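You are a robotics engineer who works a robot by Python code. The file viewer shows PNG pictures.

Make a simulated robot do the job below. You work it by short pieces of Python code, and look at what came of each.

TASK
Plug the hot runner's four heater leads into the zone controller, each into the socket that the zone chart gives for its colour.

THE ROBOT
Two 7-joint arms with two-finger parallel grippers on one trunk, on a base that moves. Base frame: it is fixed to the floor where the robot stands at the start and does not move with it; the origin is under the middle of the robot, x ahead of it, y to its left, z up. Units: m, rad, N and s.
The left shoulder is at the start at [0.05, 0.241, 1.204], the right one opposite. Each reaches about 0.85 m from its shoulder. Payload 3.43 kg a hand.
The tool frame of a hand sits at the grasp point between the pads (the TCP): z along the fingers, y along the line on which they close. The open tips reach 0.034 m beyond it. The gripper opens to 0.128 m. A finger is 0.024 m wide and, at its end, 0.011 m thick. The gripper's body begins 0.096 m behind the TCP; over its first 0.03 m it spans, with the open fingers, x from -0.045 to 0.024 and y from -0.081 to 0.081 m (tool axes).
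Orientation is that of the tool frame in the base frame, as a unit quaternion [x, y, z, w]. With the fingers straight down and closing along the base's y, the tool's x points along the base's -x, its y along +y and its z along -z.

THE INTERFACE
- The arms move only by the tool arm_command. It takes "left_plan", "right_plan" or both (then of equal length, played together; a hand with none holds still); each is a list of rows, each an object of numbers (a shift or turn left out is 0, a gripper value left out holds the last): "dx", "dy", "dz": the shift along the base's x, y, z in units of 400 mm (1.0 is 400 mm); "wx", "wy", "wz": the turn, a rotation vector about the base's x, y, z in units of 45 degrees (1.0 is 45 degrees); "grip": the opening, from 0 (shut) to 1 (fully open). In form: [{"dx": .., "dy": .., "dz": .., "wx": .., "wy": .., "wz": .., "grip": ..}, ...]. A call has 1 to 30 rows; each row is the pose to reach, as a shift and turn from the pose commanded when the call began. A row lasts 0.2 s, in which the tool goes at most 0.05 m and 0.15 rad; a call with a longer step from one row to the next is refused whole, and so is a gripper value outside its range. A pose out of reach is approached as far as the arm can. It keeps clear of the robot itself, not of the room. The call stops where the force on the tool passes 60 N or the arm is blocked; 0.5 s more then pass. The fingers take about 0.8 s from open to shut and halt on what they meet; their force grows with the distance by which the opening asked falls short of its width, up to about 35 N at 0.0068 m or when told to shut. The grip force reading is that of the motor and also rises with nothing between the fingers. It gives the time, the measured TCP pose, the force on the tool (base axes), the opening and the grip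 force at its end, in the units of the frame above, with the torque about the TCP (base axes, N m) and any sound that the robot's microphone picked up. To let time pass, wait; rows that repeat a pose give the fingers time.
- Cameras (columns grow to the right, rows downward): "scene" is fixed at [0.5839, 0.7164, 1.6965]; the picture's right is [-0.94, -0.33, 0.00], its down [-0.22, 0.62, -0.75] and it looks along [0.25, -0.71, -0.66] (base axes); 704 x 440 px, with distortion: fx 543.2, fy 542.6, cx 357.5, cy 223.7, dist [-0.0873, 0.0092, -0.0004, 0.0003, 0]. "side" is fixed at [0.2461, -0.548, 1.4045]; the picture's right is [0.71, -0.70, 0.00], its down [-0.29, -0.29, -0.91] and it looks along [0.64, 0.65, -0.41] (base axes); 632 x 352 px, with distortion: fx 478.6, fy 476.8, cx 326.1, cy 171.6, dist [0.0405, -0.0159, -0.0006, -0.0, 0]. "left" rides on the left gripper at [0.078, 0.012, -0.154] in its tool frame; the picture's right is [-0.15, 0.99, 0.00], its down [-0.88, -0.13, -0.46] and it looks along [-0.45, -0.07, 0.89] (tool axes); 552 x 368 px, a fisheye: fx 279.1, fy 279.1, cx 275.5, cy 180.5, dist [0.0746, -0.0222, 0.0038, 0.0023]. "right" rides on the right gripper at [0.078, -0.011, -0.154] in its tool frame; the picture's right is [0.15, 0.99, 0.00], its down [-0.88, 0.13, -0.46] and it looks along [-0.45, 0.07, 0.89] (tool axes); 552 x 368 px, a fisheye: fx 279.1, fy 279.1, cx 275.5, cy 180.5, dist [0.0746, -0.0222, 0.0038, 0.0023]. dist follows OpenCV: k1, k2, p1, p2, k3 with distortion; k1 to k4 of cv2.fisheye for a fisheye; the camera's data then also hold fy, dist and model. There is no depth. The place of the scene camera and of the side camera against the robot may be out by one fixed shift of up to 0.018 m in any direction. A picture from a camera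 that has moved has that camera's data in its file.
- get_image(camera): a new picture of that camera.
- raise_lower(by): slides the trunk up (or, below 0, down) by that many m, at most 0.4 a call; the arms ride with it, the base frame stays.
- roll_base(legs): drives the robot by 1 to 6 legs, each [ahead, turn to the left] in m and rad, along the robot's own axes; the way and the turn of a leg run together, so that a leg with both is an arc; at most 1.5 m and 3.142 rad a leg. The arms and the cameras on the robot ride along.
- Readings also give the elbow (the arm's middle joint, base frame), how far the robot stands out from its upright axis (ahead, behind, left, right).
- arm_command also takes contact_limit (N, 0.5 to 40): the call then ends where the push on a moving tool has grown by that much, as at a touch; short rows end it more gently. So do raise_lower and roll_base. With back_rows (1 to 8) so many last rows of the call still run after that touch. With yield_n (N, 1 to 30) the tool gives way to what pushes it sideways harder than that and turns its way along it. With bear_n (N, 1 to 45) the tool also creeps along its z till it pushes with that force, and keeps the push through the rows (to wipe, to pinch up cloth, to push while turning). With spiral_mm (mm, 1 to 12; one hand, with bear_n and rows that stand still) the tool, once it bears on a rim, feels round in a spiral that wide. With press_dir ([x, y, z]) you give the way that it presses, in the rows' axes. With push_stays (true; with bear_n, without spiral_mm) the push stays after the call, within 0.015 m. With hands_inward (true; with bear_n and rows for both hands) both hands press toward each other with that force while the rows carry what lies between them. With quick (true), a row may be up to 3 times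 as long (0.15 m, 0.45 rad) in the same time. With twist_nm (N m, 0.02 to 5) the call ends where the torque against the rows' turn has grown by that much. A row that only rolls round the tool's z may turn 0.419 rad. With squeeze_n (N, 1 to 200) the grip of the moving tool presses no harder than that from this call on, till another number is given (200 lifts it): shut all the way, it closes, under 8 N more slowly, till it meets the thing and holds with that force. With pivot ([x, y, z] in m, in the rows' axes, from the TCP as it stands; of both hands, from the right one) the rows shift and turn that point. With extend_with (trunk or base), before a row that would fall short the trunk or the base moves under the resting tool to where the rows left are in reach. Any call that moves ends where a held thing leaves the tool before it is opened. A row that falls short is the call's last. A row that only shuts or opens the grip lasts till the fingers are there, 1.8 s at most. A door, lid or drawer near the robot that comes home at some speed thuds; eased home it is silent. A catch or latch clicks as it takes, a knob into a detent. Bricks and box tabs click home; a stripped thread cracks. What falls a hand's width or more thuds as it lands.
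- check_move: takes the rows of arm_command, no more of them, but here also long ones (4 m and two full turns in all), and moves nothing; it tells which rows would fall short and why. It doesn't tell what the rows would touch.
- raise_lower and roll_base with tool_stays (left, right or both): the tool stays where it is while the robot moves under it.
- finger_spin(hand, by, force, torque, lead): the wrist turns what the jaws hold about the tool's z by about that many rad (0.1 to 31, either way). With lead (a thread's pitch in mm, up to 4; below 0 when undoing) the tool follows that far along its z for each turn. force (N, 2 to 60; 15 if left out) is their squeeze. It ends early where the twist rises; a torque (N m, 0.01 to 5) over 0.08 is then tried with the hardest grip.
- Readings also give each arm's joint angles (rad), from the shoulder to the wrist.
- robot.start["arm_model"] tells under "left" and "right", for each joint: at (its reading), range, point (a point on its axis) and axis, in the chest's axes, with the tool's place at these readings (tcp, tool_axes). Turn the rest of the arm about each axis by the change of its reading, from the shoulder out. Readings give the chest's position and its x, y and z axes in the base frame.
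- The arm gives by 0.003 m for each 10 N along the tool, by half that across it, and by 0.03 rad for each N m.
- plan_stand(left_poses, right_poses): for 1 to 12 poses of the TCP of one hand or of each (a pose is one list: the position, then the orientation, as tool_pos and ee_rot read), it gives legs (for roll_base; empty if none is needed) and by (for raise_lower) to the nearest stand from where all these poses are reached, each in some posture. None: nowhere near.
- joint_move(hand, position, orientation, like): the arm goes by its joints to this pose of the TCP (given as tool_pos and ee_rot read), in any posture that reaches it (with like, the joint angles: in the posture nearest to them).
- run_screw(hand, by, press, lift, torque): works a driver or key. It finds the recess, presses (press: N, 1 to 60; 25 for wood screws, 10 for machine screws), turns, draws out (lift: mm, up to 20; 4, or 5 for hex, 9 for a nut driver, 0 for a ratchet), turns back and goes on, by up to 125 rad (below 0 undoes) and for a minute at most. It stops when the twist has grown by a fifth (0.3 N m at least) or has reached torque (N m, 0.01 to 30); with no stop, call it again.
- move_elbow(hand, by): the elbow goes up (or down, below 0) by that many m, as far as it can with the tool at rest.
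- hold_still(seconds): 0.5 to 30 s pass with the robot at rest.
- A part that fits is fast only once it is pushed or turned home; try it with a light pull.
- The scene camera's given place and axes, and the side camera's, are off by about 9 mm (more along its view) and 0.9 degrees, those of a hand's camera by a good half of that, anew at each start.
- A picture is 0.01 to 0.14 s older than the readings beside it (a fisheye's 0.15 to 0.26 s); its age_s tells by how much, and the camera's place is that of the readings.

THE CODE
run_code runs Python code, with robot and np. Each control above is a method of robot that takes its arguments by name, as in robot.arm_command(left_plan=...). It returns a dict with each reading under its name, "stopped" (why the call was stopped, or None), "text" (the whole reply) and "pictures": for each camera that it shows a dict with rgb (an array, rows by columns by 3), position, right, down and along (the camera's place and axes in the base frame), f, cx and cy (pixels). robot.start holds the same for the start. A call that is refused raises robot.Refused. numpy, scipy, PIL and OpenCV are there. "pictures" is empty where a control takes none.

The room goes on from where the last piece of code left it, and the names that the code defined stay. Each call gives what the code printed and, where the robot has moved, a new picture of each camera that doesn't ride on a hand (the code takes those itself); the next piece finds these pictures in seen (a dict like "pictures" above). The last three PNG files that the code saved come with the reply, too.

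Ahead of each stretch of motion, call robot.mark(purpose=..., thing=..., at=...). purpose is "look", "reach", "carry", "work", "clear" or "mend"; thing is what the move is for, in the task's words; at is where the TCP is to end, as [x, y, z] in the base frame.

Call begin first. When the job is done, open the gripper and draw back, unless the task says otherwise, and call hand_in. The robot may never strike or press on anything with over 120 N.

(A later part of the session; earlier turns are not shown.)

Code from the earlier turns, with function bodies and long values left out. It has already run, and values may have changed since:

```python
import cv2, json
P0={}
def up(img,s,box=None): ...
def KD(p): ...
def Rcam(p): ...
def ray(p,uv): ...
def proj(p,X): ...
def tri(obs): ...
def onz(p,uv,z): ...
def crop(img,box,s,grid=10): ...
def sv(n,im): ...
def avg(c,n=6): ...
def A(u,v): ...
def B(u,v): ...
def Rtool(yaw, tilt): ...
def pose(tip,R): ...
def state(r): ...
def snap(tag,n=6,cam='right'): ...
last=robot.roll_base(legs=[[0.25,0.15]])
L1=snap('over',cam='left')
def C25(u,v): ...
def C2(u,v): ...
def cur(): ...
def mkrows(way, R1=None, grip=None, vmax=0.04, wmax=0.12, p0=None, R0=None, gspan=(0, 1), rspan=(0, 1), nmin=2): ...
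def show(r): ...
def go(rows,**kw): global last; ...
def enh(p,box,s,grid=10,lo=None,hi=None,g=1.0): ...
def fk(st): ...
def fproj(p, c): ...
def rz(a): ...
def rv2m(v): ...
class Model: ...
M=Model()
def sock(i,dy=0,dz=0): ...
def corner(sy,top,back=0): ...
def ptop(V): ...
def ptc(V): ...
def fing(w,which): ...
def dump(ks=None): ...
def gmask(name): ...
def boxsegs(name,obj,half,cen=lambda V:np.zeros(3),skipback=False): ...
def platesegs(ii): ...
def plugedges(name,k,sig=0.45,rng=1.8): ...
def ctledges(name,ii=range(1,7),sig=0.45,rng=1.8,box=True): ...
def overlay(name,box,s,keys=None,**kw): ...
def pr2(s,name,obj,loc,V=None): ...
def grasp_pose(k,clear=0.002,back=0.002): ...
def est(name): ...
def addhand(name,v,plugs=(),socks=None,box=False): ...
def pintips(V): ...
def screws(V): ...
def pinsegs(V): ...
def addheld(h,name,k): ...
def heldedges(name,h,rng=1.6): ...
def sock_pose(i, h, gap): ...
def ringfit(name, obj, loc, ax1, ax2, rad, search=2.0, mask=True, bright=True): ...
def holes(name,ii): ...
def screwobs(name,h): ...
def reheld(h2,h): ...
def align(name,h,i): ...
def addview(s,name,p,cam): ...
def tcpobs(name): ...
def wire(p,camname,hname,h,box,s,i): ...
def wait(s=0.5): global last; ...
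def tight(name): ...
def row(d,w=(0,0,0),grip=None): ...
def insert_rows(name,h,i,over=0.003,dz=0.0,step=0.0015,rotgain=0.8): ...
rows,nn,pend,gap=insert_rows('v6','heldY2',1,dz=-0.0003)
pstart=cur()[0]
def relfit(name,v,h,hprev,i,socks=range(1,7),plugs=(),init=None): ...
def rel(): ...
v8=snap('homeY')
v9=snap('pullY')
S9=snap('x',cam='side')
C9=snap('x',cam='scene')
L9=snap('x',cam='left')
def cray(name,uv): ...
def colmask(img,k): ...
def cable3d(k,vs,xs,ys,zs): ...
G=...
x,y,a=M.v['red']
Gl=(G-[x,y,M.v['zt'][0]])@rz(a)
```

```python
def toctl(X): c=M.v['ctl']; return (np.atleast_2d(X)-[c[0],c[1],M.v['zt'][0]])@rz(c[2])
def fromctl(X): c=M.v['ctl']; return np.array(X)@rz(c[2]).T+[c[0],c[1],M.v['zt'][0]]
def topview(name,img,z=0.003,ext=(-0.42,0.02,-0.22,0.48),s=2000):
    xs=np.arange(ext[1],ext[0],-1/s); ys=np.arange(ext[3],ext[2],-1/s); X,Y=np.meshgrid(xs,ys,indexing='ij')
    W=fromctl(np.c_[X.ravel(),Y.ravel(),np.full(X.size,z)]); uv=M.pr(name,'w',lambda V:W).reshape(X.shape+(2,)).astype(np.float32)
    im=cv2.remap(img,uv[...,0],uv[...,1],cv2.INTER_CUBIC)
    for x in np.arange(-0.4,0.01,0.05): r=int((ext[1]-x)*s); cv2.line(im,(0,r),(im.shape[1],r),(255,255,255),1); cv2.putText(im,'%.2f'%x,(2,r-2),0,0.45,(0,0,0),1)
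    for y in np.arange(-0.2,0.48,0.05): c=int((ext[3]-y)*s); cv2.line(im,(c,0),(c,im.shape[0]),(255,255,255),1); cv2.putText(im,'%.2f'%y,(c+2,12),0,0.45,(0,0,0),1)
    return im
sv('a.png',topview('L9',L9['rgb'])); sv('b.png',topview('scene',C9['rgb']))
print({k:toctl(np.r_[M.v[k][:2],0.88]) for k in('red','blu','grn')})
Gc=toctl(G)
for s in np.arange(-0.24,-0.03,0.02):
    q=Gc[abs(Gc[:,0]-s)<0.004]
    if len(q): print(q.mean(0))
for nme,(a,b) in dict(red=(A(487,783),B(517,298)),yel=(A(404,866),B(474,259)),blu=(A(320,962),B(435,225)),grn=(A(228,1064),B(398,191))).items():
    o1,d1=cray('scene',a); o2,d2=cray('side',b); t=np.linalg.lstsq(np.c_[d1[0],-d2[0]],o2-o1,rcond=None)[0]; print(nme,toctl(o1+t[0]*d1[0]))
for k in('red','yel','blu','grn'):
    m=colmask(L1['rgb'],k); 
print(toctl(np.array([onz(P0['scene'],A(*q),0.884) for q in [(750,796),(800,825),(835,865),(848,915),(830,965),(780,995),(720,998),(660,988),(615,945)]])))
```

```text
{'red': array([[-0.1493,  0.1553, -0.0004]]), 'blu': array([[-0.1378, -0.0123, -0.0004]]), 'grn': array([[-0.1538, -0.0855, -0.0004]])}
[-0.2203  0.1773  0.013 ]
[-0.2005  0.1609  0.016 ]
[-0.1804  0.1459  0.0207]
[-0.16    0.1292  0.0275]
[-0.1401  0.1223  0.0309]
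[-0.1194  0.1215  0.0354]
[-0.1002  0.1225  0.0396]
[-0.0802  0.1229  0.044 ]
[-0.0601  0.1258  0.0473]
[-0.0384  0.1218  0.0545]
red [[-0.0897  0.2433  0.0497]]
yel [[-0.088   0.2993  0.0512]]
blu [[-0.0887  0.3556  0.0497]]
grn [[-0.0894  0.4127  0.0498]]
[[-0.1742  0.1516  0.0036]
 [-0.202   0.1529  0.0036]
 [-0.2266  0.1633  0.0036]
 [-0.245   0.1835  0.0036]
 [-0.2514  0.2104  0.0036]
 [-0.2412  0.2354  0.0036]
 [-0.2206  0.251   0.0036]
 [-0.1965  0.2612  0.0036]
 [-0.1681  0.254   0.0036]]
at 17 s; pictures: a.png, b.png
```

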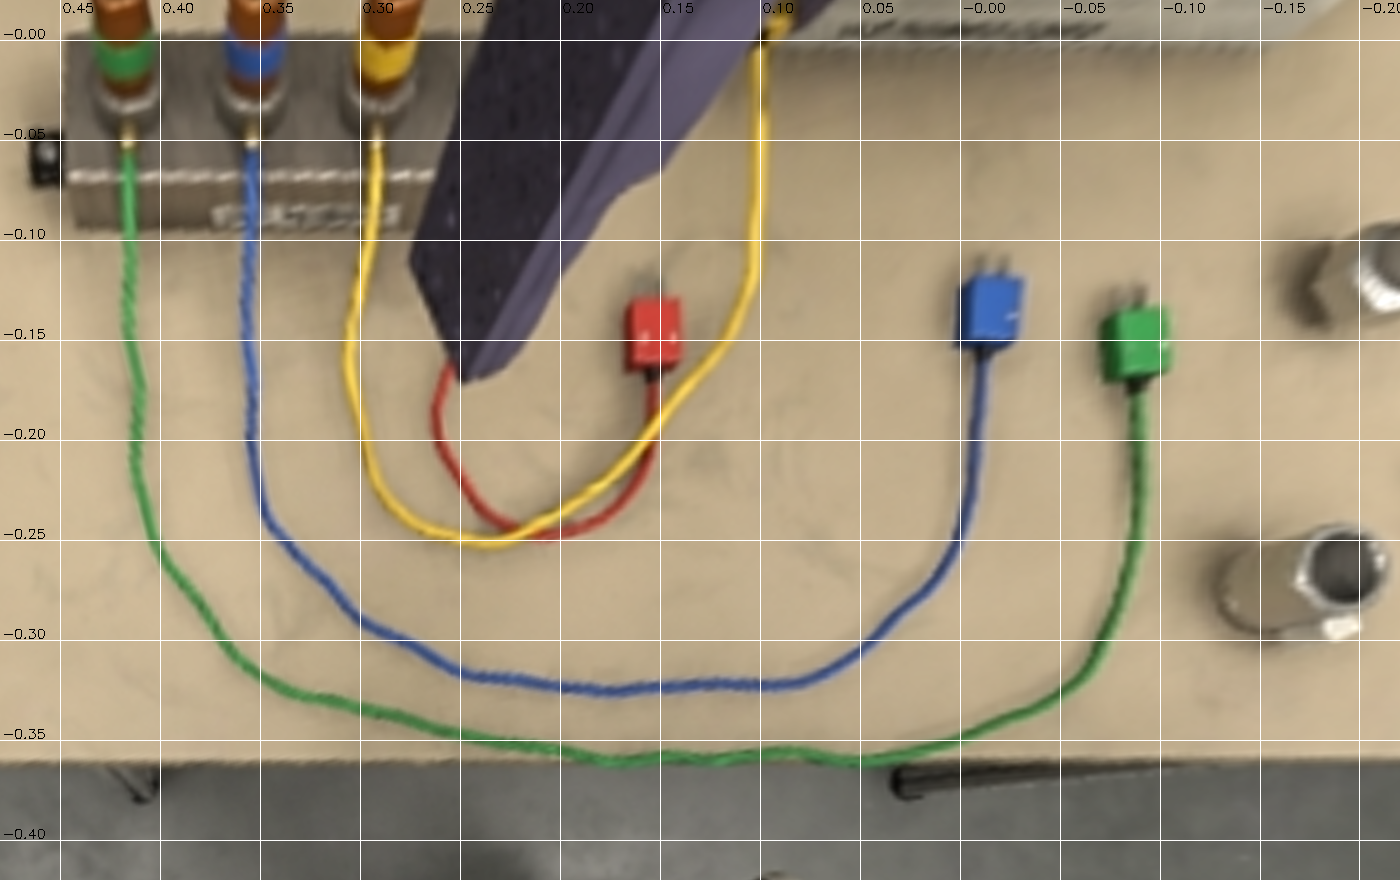

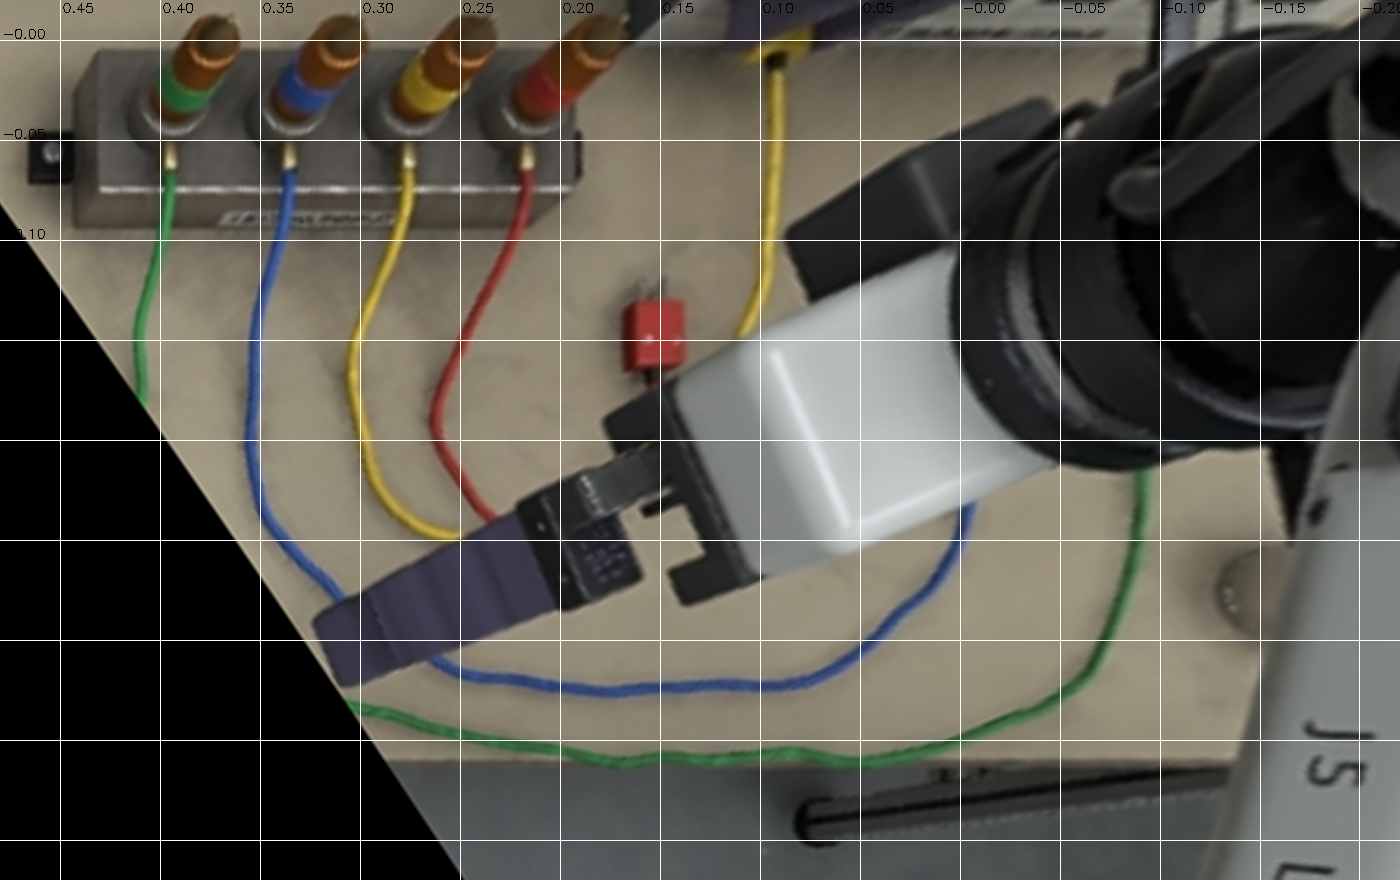

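```python
o1,d1=cray('scene',A(422,648)); o2,d2=cray('side',B(566,173)); t=np.linalg.lstsq(np.c_[d1[0],-d2[0]],o2-o1,rcond=None)[0]; print('nozzle tip',toctl(o1+t[0]*d1[0]))
def settle(rows): return rows+[dict(rows[-1])]
def release(grip=0.26):
    robot.mark(purpose='clear',thing=thing,at=list(cur()[0]))
    go([row([0,0,0],grip=grip)])
thing='yellow heater lead plug'
release(0.26)
pg,Rg=grasp_pose('red',0.002,back=0.001); a=M.v['red'][2]; fw=np.array([np.cos(a),np.sin(a),0]); lf=np.array([-np.sin(a),np.cos(a),0])
hov=pg+0.018*fw+0.002*lf+[0,0,0.045]
p0,R0=cur(); zt_=R0.as_matrix()[:,2]
rows=settle(mkrows([p0-zt_*0.05,hov+[0,0,0.045]+0.02*fw,hov],Rg,vmax=0.03))
for r_ in rows: print(toctl(p0+0.4*np.array([r_['dx'],r_['dy'],r_['dz']])+0.034*zt_))
```

```text
nozzle tip [[-0.058   0.2422  0.1183]]
t 17.8 stopped None pos [0.8721, 0.0457, 0.9613] rot [0.13, 0.982, -0.018, 0.134] F [0.5, -0.1, 0.0] M [0.0, -0.01, -0.02] w 0.0329 gf 0.1 chest [0.2555, 0.0182, 1.202]
  > right joints allow a turn about the tool's z of: [1.571, -4.363]
[[-0.0211  0.1263  0.0541]]
[[-0.0301  0.1283  0.0677]]
[[-0.049   0.1341  0.0798]]
[[-0.074   0.1422  0.0841]]
[[-0.099   0.1501  0.0796]]
[[-0.1186  0.1554  0.0682]]
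[[-0.1291  0.1573  0.0557]]
[[-0.132   0.1574  0.0502]]
[[-0.132   0.1574  0.0502]]
at 18 s; pictures: scene, side
```

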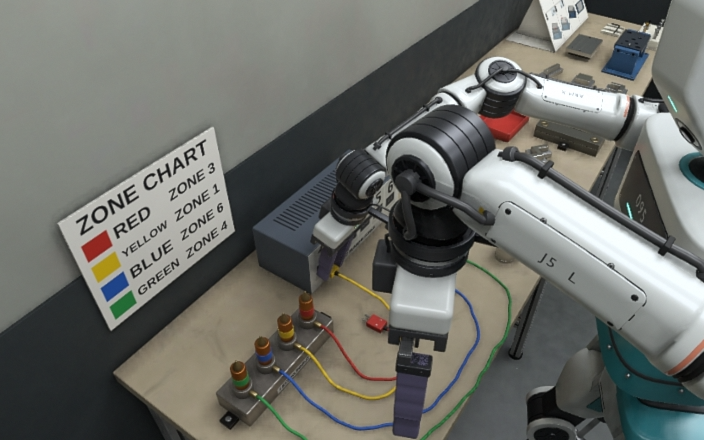

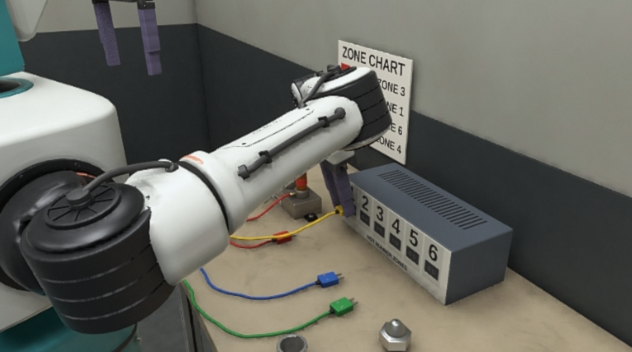

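```python
thing='red heater lead plug'
robot.mark(purpose='reach',thing=thing,at=list(hov))
go(rows)
v10=snap('hovR'); addhand('v10',v10,('red','blu','grn'),range(2,7)); M.report('v10'); print(M.v['n_v10'])
S10=snap('x',cam='side')
sv('a.png',up(v10['rgb'],2.5)); sv('b.png',up(S10['rgb'],6,(220,160,400,290)))
```

```text
t 19.8 stopped None pos [0.7706, 0.1041, 0.9654] rot [0.121, 0.985, -0.018, 0.125] F [-0.1, -0.5, -0.2] M [0.01, -0.02, 0.01] w 0.0329 gf 0.1 chest [0.2548, 0.0192, 1.2007]
  > right joints allow a turn about the tool's z of: [1.222, -4.712]
e v10 red 36 med 0.21 rms 0.35 | e v10 blu 39 med 0.10 rms 0.34 | e v10 grn 35 med 0.20 rms 0.21 | e v10 plates 55 med 0.10 rms 0.17 | 
[ 0.0004 -0.0003  0.0018 -0.0012 -0.0003 -0.0008]
at 20 s; pictures: scene, side, a.png, b.png
```

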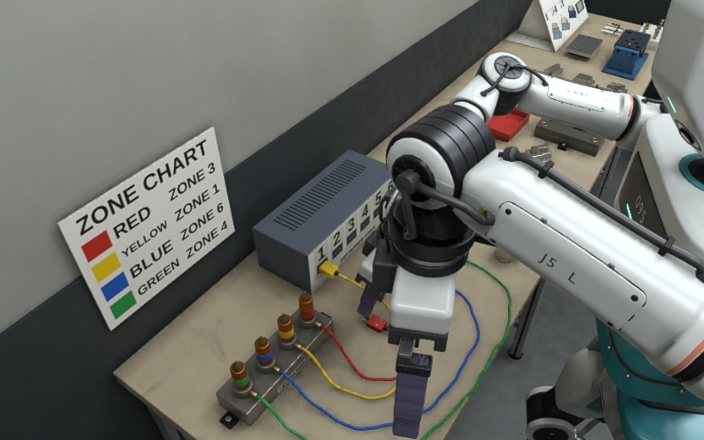

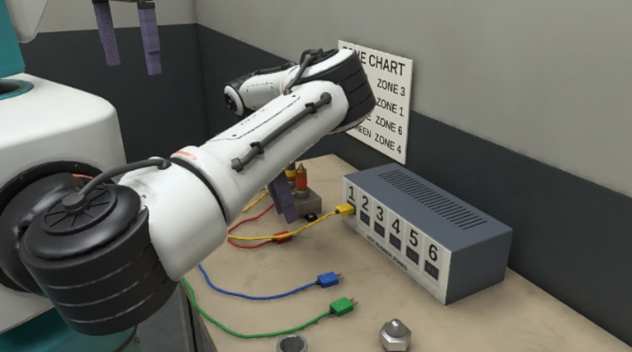

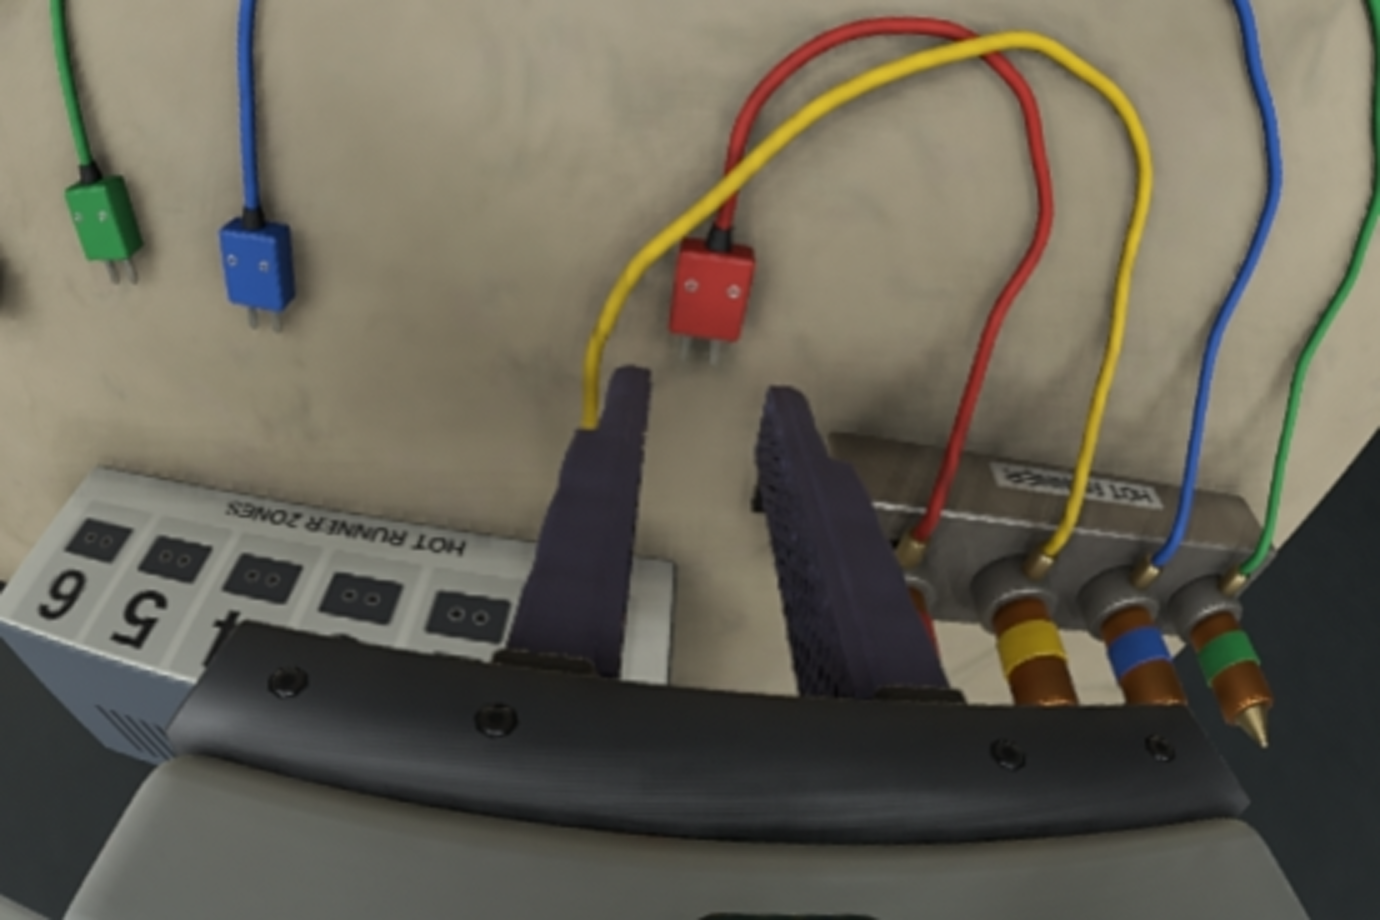

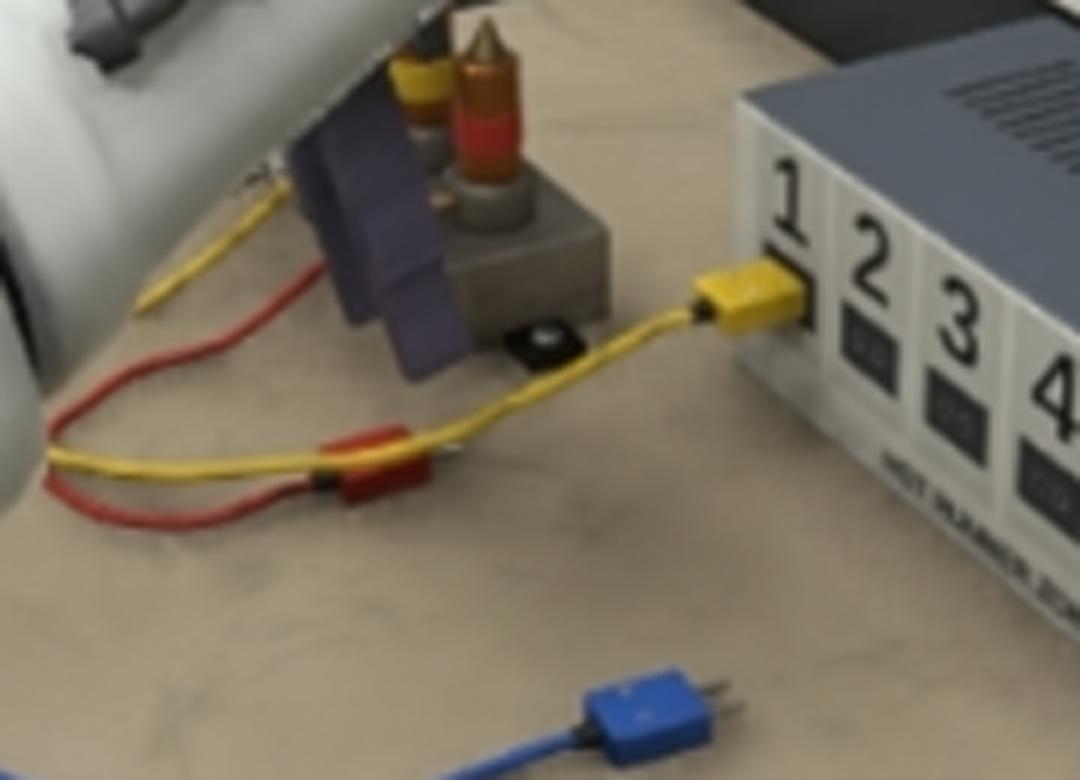

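```python
holes('v10',range(2,7)); 
for k in('red','blu','grn'): screwobs('v10',k)
tight('v10'); M.solve(iters=3); dump(['zt','ctl','red','n_v10'])
G=cable3d('yel',[('side',S10['rgb']),('v10',v10['rgb'])],np.arange(0.66,0.88,0.0015),np.arange(0.0,0.16,0.0015),np.arange(0.88,0.94,0.0015))
x,y,a=M.v['red']; Gl=(G-[x,y,M.v['zt'][0]])@rz(a)
for s in np.arange(-0.05,0.05,0.01):
    q=Gl[abs(Gl[:,0]-s)<0.002]
    if len(q): print(round(s,3),q.mean(0),q.std(0))
o,R=est('v10'); print((o+R.apply([0,0,0.034])-[x,y,M.v['zt'][0]])@rz(a), o-cur()[0])
```

```text
zt [0.8798] [0.0013]
ctl [ 0.8672 -0.0836 -0.2583] [0.001  0.0007 0.0023]
red [ 0.7626  0.1048 -0.244 ] [0.0009 0.0006 0.0047]
n_v10 [ 0.0004 -0.0004  0.0014 -0.0006 -0.0004 -0.0005] [0.0005 0.0005 0.0005 0.0015 0.0014 0.0013]
-0.05 [-0.0501  0.0054  0.0161] [0.0011 0.0023 0.002 ]
-0.04 [-0.04   -0.0027  0.0195] [0.0011 0.0025 0.0022]
-0.03 [-0.0302 -0.011   0.0212] [0.0012 0.0033 0.0024]
-0.02 [-0.02   -0.0202  0.0247] [0.0011 0.0026 0.0022]
-0.01 [-0.0102 -0.027   0.0274] [0.0011 0.0021 0.0018]
0.0 [-0.0001 -0.0311  0.0302] [0.0011 0.0018 0.0023]
0.01 [ 0.0098 -0.0344  0.0327] [0.0012 0.0017 0.0025]
0.02 [ 0.0201 -0.0349  0.033 ] [0.0011 0.0014 0.0022]
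0.03 [ 0.0299 -0.0351  0.0357] [0.0012 0.0012 0.0017]
0.04 [ 0.0395 -0.034   0.036 ] [0.001  0.0013 0.0017]
[0.0153 0.0012 0.0533] [-0.001   0.0005  0.0006]
at 20 s; pictures: none, as the robot has not moved
```

```python
pg,Rg=grasp_pose('red',0.0017,back=0.001); p0,R0=est('v10')
rows=settle(mkrows([pg+0.018*fw+0.002*lf+[0,0,0.02],pg+0.017*fw+0.0015*lf+[0,0,0.0],pg],Rg,p0=p0,R0=R0,vmax=0.012))
for r_ in rows: print((p0+0.4*np.array([r_['dx'],r_['dy'],r_['dz']])+0.034*Rg.as_matrix()[:,2]-[x,y,M.v['zt'][0]])@rz(a))
robot.mark(purpose='reach',thing=thing,at=list(pg))
go(rows)
v11=snap('graspR'); addhand('v11',v11,('blu','grn')); print(M.v['n_v11'])
plugedges('v11','red'); screwobs('v11','red'); M.solve(free=['n_v11'],iters=3); M.report('v11')
o,R=est('v11'); print('tip in plug frame',(o+R.apply([0,0,0.034])-[x,y,M.v['zt'][0]])@rz(a), o-cur()[0],(R*Rg.inv()).as_rotvec())
sv('a.png',up(v11['rgb'],2.5)); sv('b.png',overlay('v11',(220,120,350,215),9))
```

```text
[0.0157 0.0015 0.0509]
[0.0159 0.0016 0.0444]
[0.016  0.0017 0.0352]
[0.0153 0.0017 0.0247]
[0.0129 0.0014 0.0144]
[0.0075 0.0008 0.0072]
[0.0015 0.0002 0.005 ]
[-0.001  -0.      0.0048]
[-0.001  -0.      0.0048]
t 21.7 stopped None pos [0.7551, 0.1064, 0.9165] rot [0.122, 0.984, -0.017, 0.132] F [4.6, 0.5, 2.2] M [0.0, 0.25, 0.01] w 0.0329 gf 0.0 chest [0.2556, 0.0187, 1.2052]
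  > right joints allow a turn about the tool's z of: [1.222, -4.712]
[ 0.001   0.0006 -0.0006  0.0001 -0.0003  0.0009]
e v11 blu 44 med 0.11 rms 0.41 | e v11 grn 30 med 0.13 rms 0.19 | e v11 red 43 med 0.30 rms 0.57 | s v11 red0 2 med 0.18 rms 0.20 | s v11 red1 2 med 0.50 rms 0.61 | 
tip in plug frame [ 0.002  -0.0002  0.0028] [ 0.0007 -0.0001 -0.0011] [-0.0012 -0.0057 -0.001 ]
at 22 s; pictures: scene, side, a.png, b.png
```

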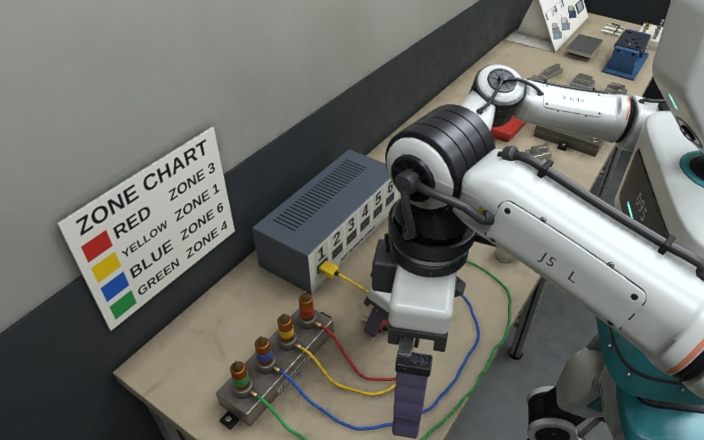

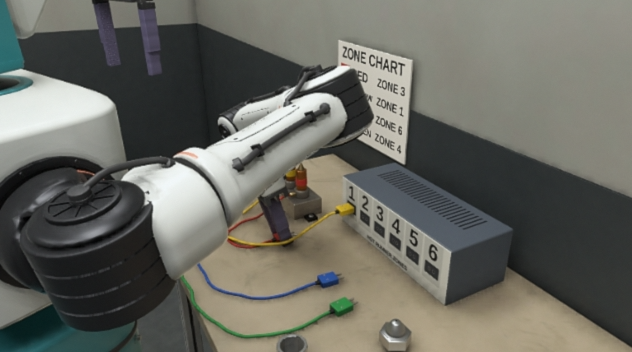

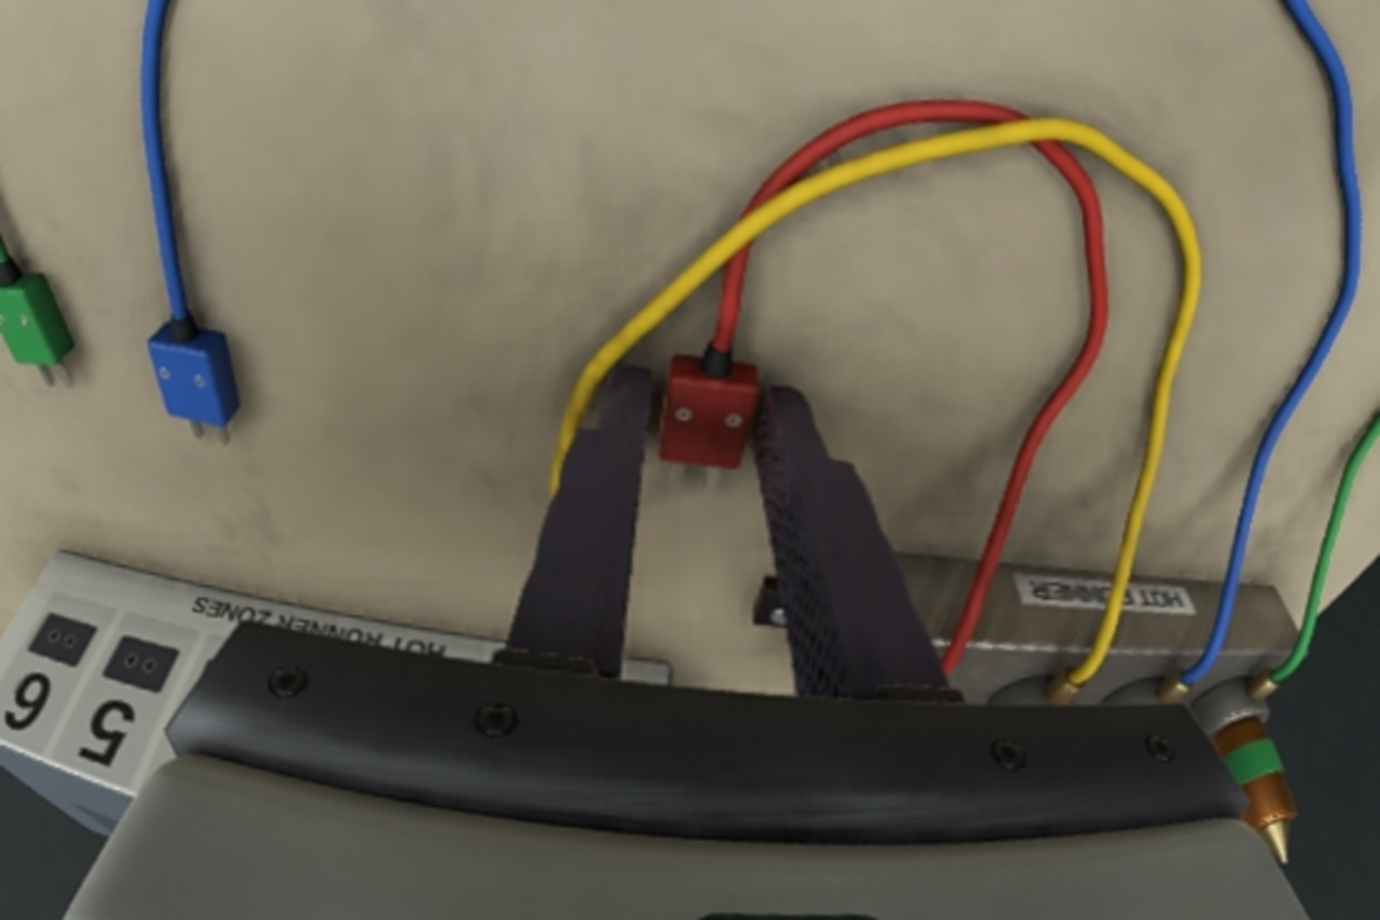

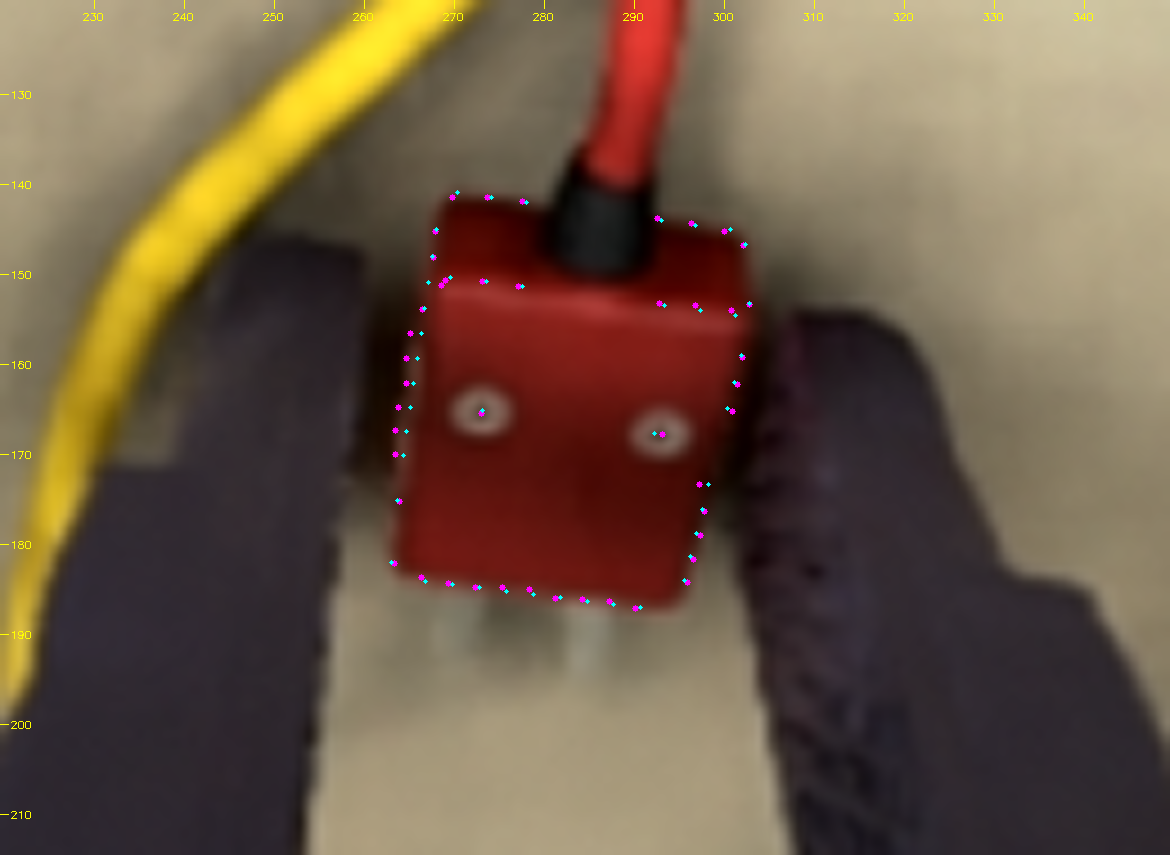

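```python
d=np.array([0,0,0.002])-0.0012*fw
robot.mark(purpose='reach',thing=thing,at=list(cur()[0]+d))
go([row(d*0.8),row(d,grip=0.22),row(d,grip=0.0)])
v12=snap('closedR'); addhand('v12',v12,('blu','grn'),[5,6]); print(M.v['n_v12'])
addheld('heldR','v12','red')
for it in range(3): heldedges('v12','heldR',rng=2.5 if it==0 else 1.6); M.solve(free=['heldR','n_v12'],iters=3)
screwobs('v12','heldR'); M.solve(free=['heldR','n_v12'],iters=3); dump(['heldR','heldY2']); M.report('v12')
sv('b.png',overlay('v12',(220,120,350,215),9))
```

```text
t 23.0 stopped None pos [0.7526, 0.1074, 0.9163] rot [0.121, 0.984, -0.015, 0.127] F [-0.3, 0.1, 0.3] M [-0.01, 0.0, 0.03] w 0.0236 gf 35.1 chest [0.2556, 0.0188, 1.2051]
  > right joints allow a turn about the tool's z of: [1.222, -4.712]
[-0.0001  0.0008 -0.0002  0.0017  0.0011 -0.001 ]
heldR [-0.0044  0.0006  0.0324  0.0062 -0.0073  0.0282] [0.0003 0.0001 0.0005 0.0067 0.0066 0.0082]
heldY2 [-0.0015  0.0003  0.0346  0.0164  0.0088  0.0216] None
e v12 blu 42 med 0.13 rms 0.37 | e v12 grn 30 med 0.15 rms 0.26 | e v12 plates 26 med 0.08 rms 0.12 | e v12 heldR 42 med 0.32 rms 0.50 | s v12 heldR0 2 med 0.39 rms 0.40 | s v12 heldR1 2 med 0.38 rms 0.43 |
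at 23 s; pictures: scene, side, b.png
```

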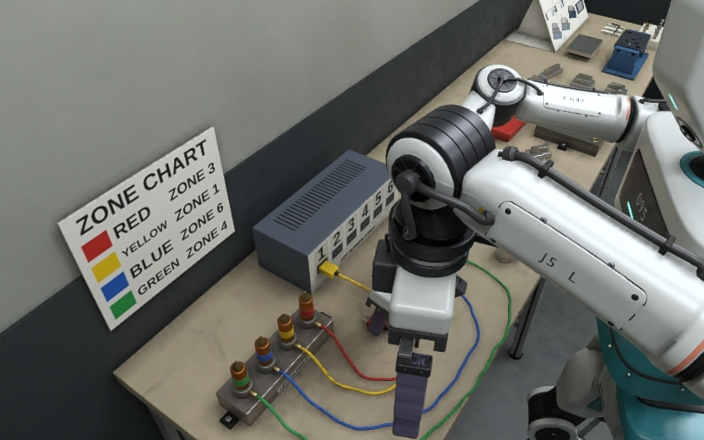

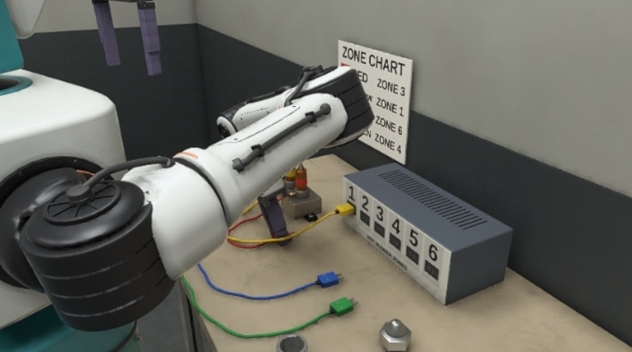

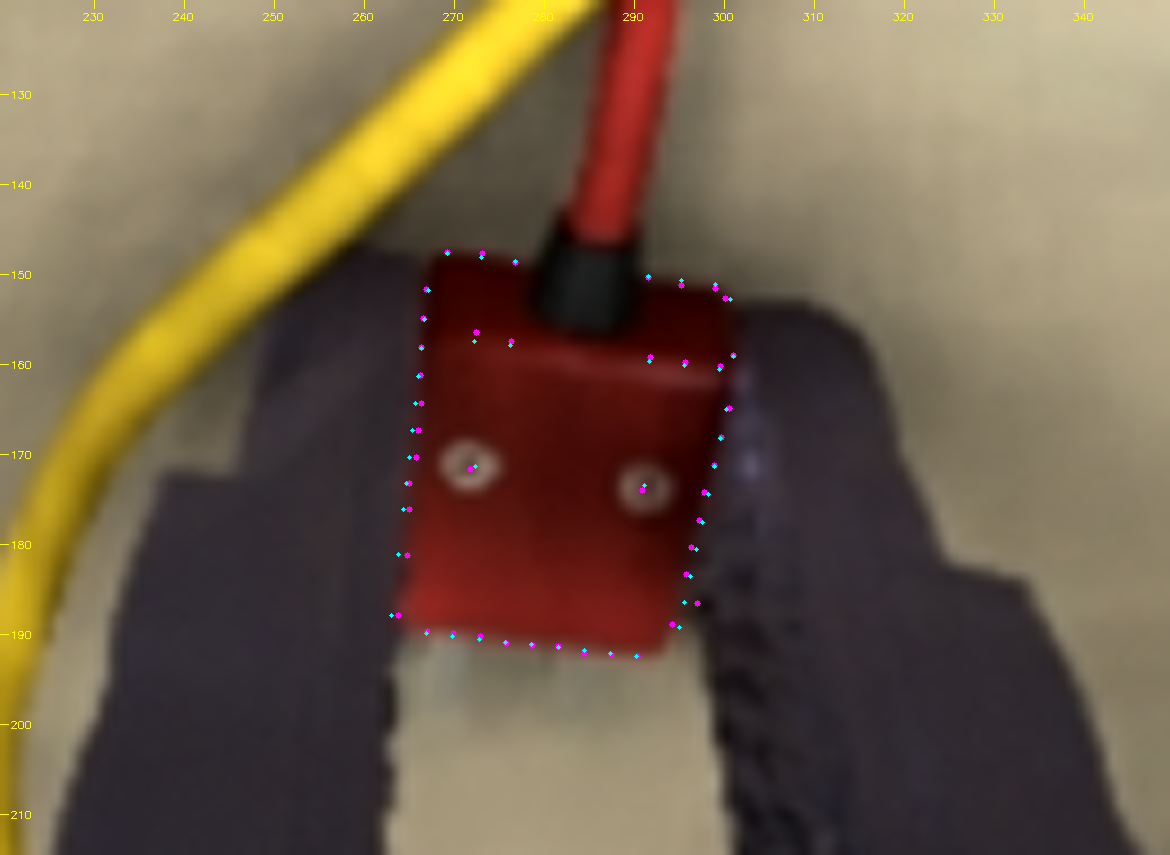

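```python
def heldedges(name,h,rng=1.6):
    def segs(V):
        a,b,c=V['pd']/2
        return np.array([[[a,-.8*b,c],[a,.8*b,c]],[[-a,-.95*b,c],[-a,-.35*b,c]],[[-a,.35*b,c],[-a,.95*b,c]],[[-a,-.95*b,-c],[-a,-.35*b,-c]],[[-a,.35*b,-c],[-a,.95*b,-c]]])
    M.edges('e %s %s'%(name,h),name,h,segs,sig=0.5,rng=rng,mask=False)
def squareprior(h):
    m,s=M.prior[h]; m=m.copy(); s=s.copy(); m[1]=0; s[1]=0.0006; m[3]=0; s[3]=0.008; m[5]=0; s[5]=0.006; M.prior[h]=(m,s)
for nme,h in(('v4','heldY'),('v5','heldY2'),('v6','heldY2'),('v7','heldY3'),('v8','heldY4'),('v9','heldY5'),('v12','heldR')): heldedges(nme,h)
squareprior('heldY'); squareprior('heldR')
M.solve(iters=3); dump(['zt','ctl','pd','pp','sk','heldY','heldY2','heldR'])
for nme,h in(('v6','heldY2'),('v7','heldY3'),('v8','heldY4'),('v9','heldY5')): align(nme,h,1)
ps,Rs,nn=sock_pose(3,'heldR',0.008); p0,R0=est('v12')
off=p0-M.world('heldR',lambda V:np.zeros((1,3)),'v12',M.v)[0]
way=[fromctl(q)+off for q in [(-0.11,0.162,0.012),(-0.09,0.17,0.075),(-0.085,0.155,0.095),(-0.08,0.08,0.085),(-0.075,0.025,0.055)]]+[ps]
rowsC=settle(mkrows(way,Rs,p0=p0,R0=R0,vmax=0.026))
for r_ in rowsC: print(toctl(p0+0.4*np.array([r_['dx'],r_['dy'],r_['dz']])-off))
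print(robot.check_move(right_plan=rowsC)['text'])
```

```text
zt [0.8802] [0.0011]
ctl [ 0.8671 -0.0835 -0.2589] [0.0009 0.0007 0.0022]
pd [0.031  0.0242 0.0112] [0.0001 0.0001 0.0001]
pp [ 0.0141 -0.0033  0.0068] [0.0003 0.0001 0.0001]
sk [0.0502 0.0478 0.0171 0.0117 0.0055 0.0012] [0.0001 0.0002 0.0001 0.     0.     0.0002]
heldY [-0.0012 -0.0002  0.0342 -0.005  -0.0011  0.0012] [0.0005 0.0002 0.0011 0.0052 0.0063 0.0046]
heldY2 [-0.0013  0.0001  0.0341 -0.0083  0.0058  0.0046] [0.0005 0.0002 0.0012 0.0069 0.0079 0.0054]
heldR [-0.0042  0.0001  0.0319 -0.0008 -0.0059  0.0004] [0.0006 0.0002 0.0012 0.0056 0.007  0.0057]
pin tips minus holes (in, left, up) mm [[-7.25, 1.52, -0.75], [-7.26, 1.52, -0.76]] plug rot vs socket [-0.001   0.0163  0.0001]
pin tips minus holes (in, left, up) mm [[8.95, 0.14, 0.74], [8.95, 0.13, 0.59]] plug rot vs socket [-0.0136  0.0082 -0.0001]
pin tips minus holes (in, left, up) mm [[13.48, 0.51, 0.7], [13.39, 0.5, 0.47]] plug rot vs socket [-0.0215  0.0142  0.008 ]
pin tips minus holes (in, left, up) mm [[13.3, 0.57, 1.09], [13.22, 0.57, 0.92]] plug rot vs socket [-0.0154 -0.0098  0.007 ]
[[-0.1455  0.1556  0.0064]]
[[-0.1368  0.1573  0.01  ]]
[[-0.1253  0.1593  0.0188]]
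[[-0.1132  0.1601  0.0331]]
[[-0.1016  0.1563  0.0512]]
[[-0.0918  0.1428  0.0679]]
[[-0.0849  0.1202  0.0756]]
[[-0.0797  0.0959  0.0754]]
[[-0.0745  0.0729  0.071 ]]
[[-0.0683  0.053   0.0645]]
[[-0.0604  0.0374  0.0575]]
[[-0.0507  0.0282  0.0517]]
[[-0.0421  0.0255  0.0486]]
[[-0.0388  0.0253  0.0478]]
[[-0.0388  0.0253  0.0478]]
every row is in reach
at 23 s; pictures: scene, side
```

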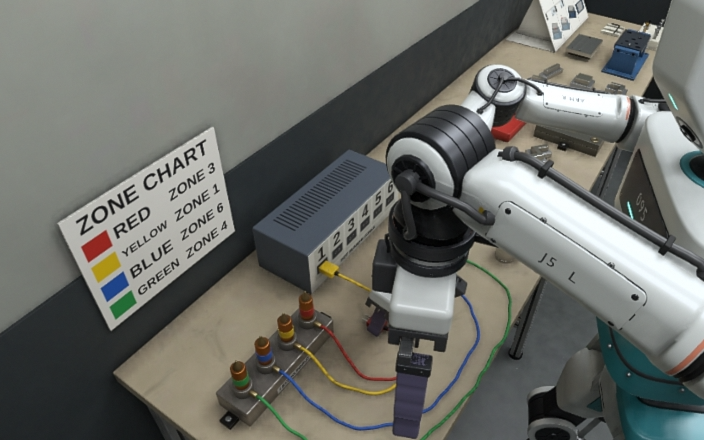

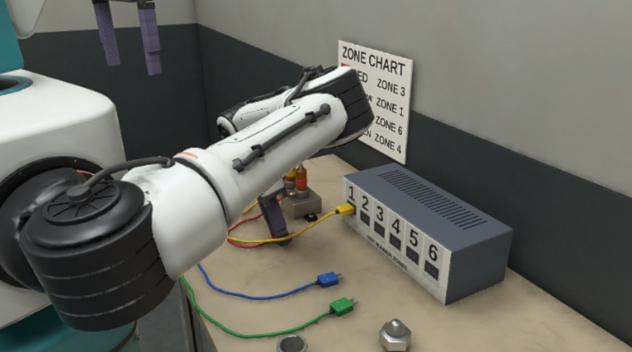

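```python
robot.mark(purpose='carry',thing='red heater lead plug to socket 3',at=list(ps))
go(rowsC)
v13=snap('preR')
def prefit(name,v,h,hprev,i,socks,plugs=()):
    relfit(name,v,h,hprev,i,socks=socks,plugs=plugs)
    tight(name); tcpobs(name); M.solve(iters=3); print('after joint fit'); align(name,h,i); dump(['n_'+name,h]); print('est-read',(est(name)[0]-cur()[0])*1000)
prefit('v13',v13,'heldR2','heldR',3,[2,3,4,5,6],('blu','grn')); M.report('v13')
sv('a.png',up(v13['rgb'],2.5)); sv('b.png',overlay('v13',(220,130,350,235),9,g=0.7))
```

```text
t 26.3 stopped None pos [0.8255, -0.0456, 0.9587] rot [0.128, 0.983, -0.018, 0.13] F [-0.6, -0.8, -0.8] M [0.01, 0.0, -0.04] w 0.0236 gf 34.9 chest [0.256, 0.0185, 1.2051]
  > right joints allow a turn about the tool's z of: [1.396, -4.538]
[-0.0007 -0.0005 -0.0002  0.0026  0.0008 -0.0009] [-0.0042  0.0001  0.0319 -0.0018  0.005   0.0018]
pin tips minus holes (in, left, up) mm [[-7.66, -0.17, -0.7], [-7.65, -0.17, -0.74]] plug rot vs socket [-0.0036  0.0031 -0.0006]
after joint fit
pin tips minus holes (in, left, up) mm [[-7.51, -0.2, -0.88], [-7.51, -0.2, -0.93]] plug rot vs socket [-0.0047  0.0044  0.0006]
n_v13 [-0.0004 -0.0003 -0.0001  0.0023  0.0013 -0.001 ] [0.0005 0.0005 0.0005 0.0014 0.0017 0.0012]
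heldR2 [-0.0042  0.0001  0.0318 -0.0024  0.0059  0.0028] [0.0006 0.0002 0.0012 0.0078 0.0114 0.0076]
est-read [-0.9402 -0.6701 -1.4348]
e v13 blu 32 med 0.65 rms 0.72 | e v13 grn 11 med 0.39 rms 0.57 | e v13 box 43 med 0.31 rms 0.43 | e v13 plates 60 med 0.13 rms 0.17 | h v13 3L 2 med 0.24 rms 0.27 | h v13 4R 2 med 0.09 rms 0.10 | h v13 5R 2 med 0.03 rms 0.04 | h v13 5L 2 med 0.03 rms 0.04 | h v13 6R 2 med 0.09 rms 0.11 | h v13 6L 2 med 0.04 rms 0.05 | s v13 heldR20 2 med 0.16 rms 0.22 | s v13 heldR21 2 med 0.17 rms 0.23 | e v13 heldR2 14 med 0.17 rms 0.68 |
at 26 s; pictures: scene, side, a.png, b.png
```

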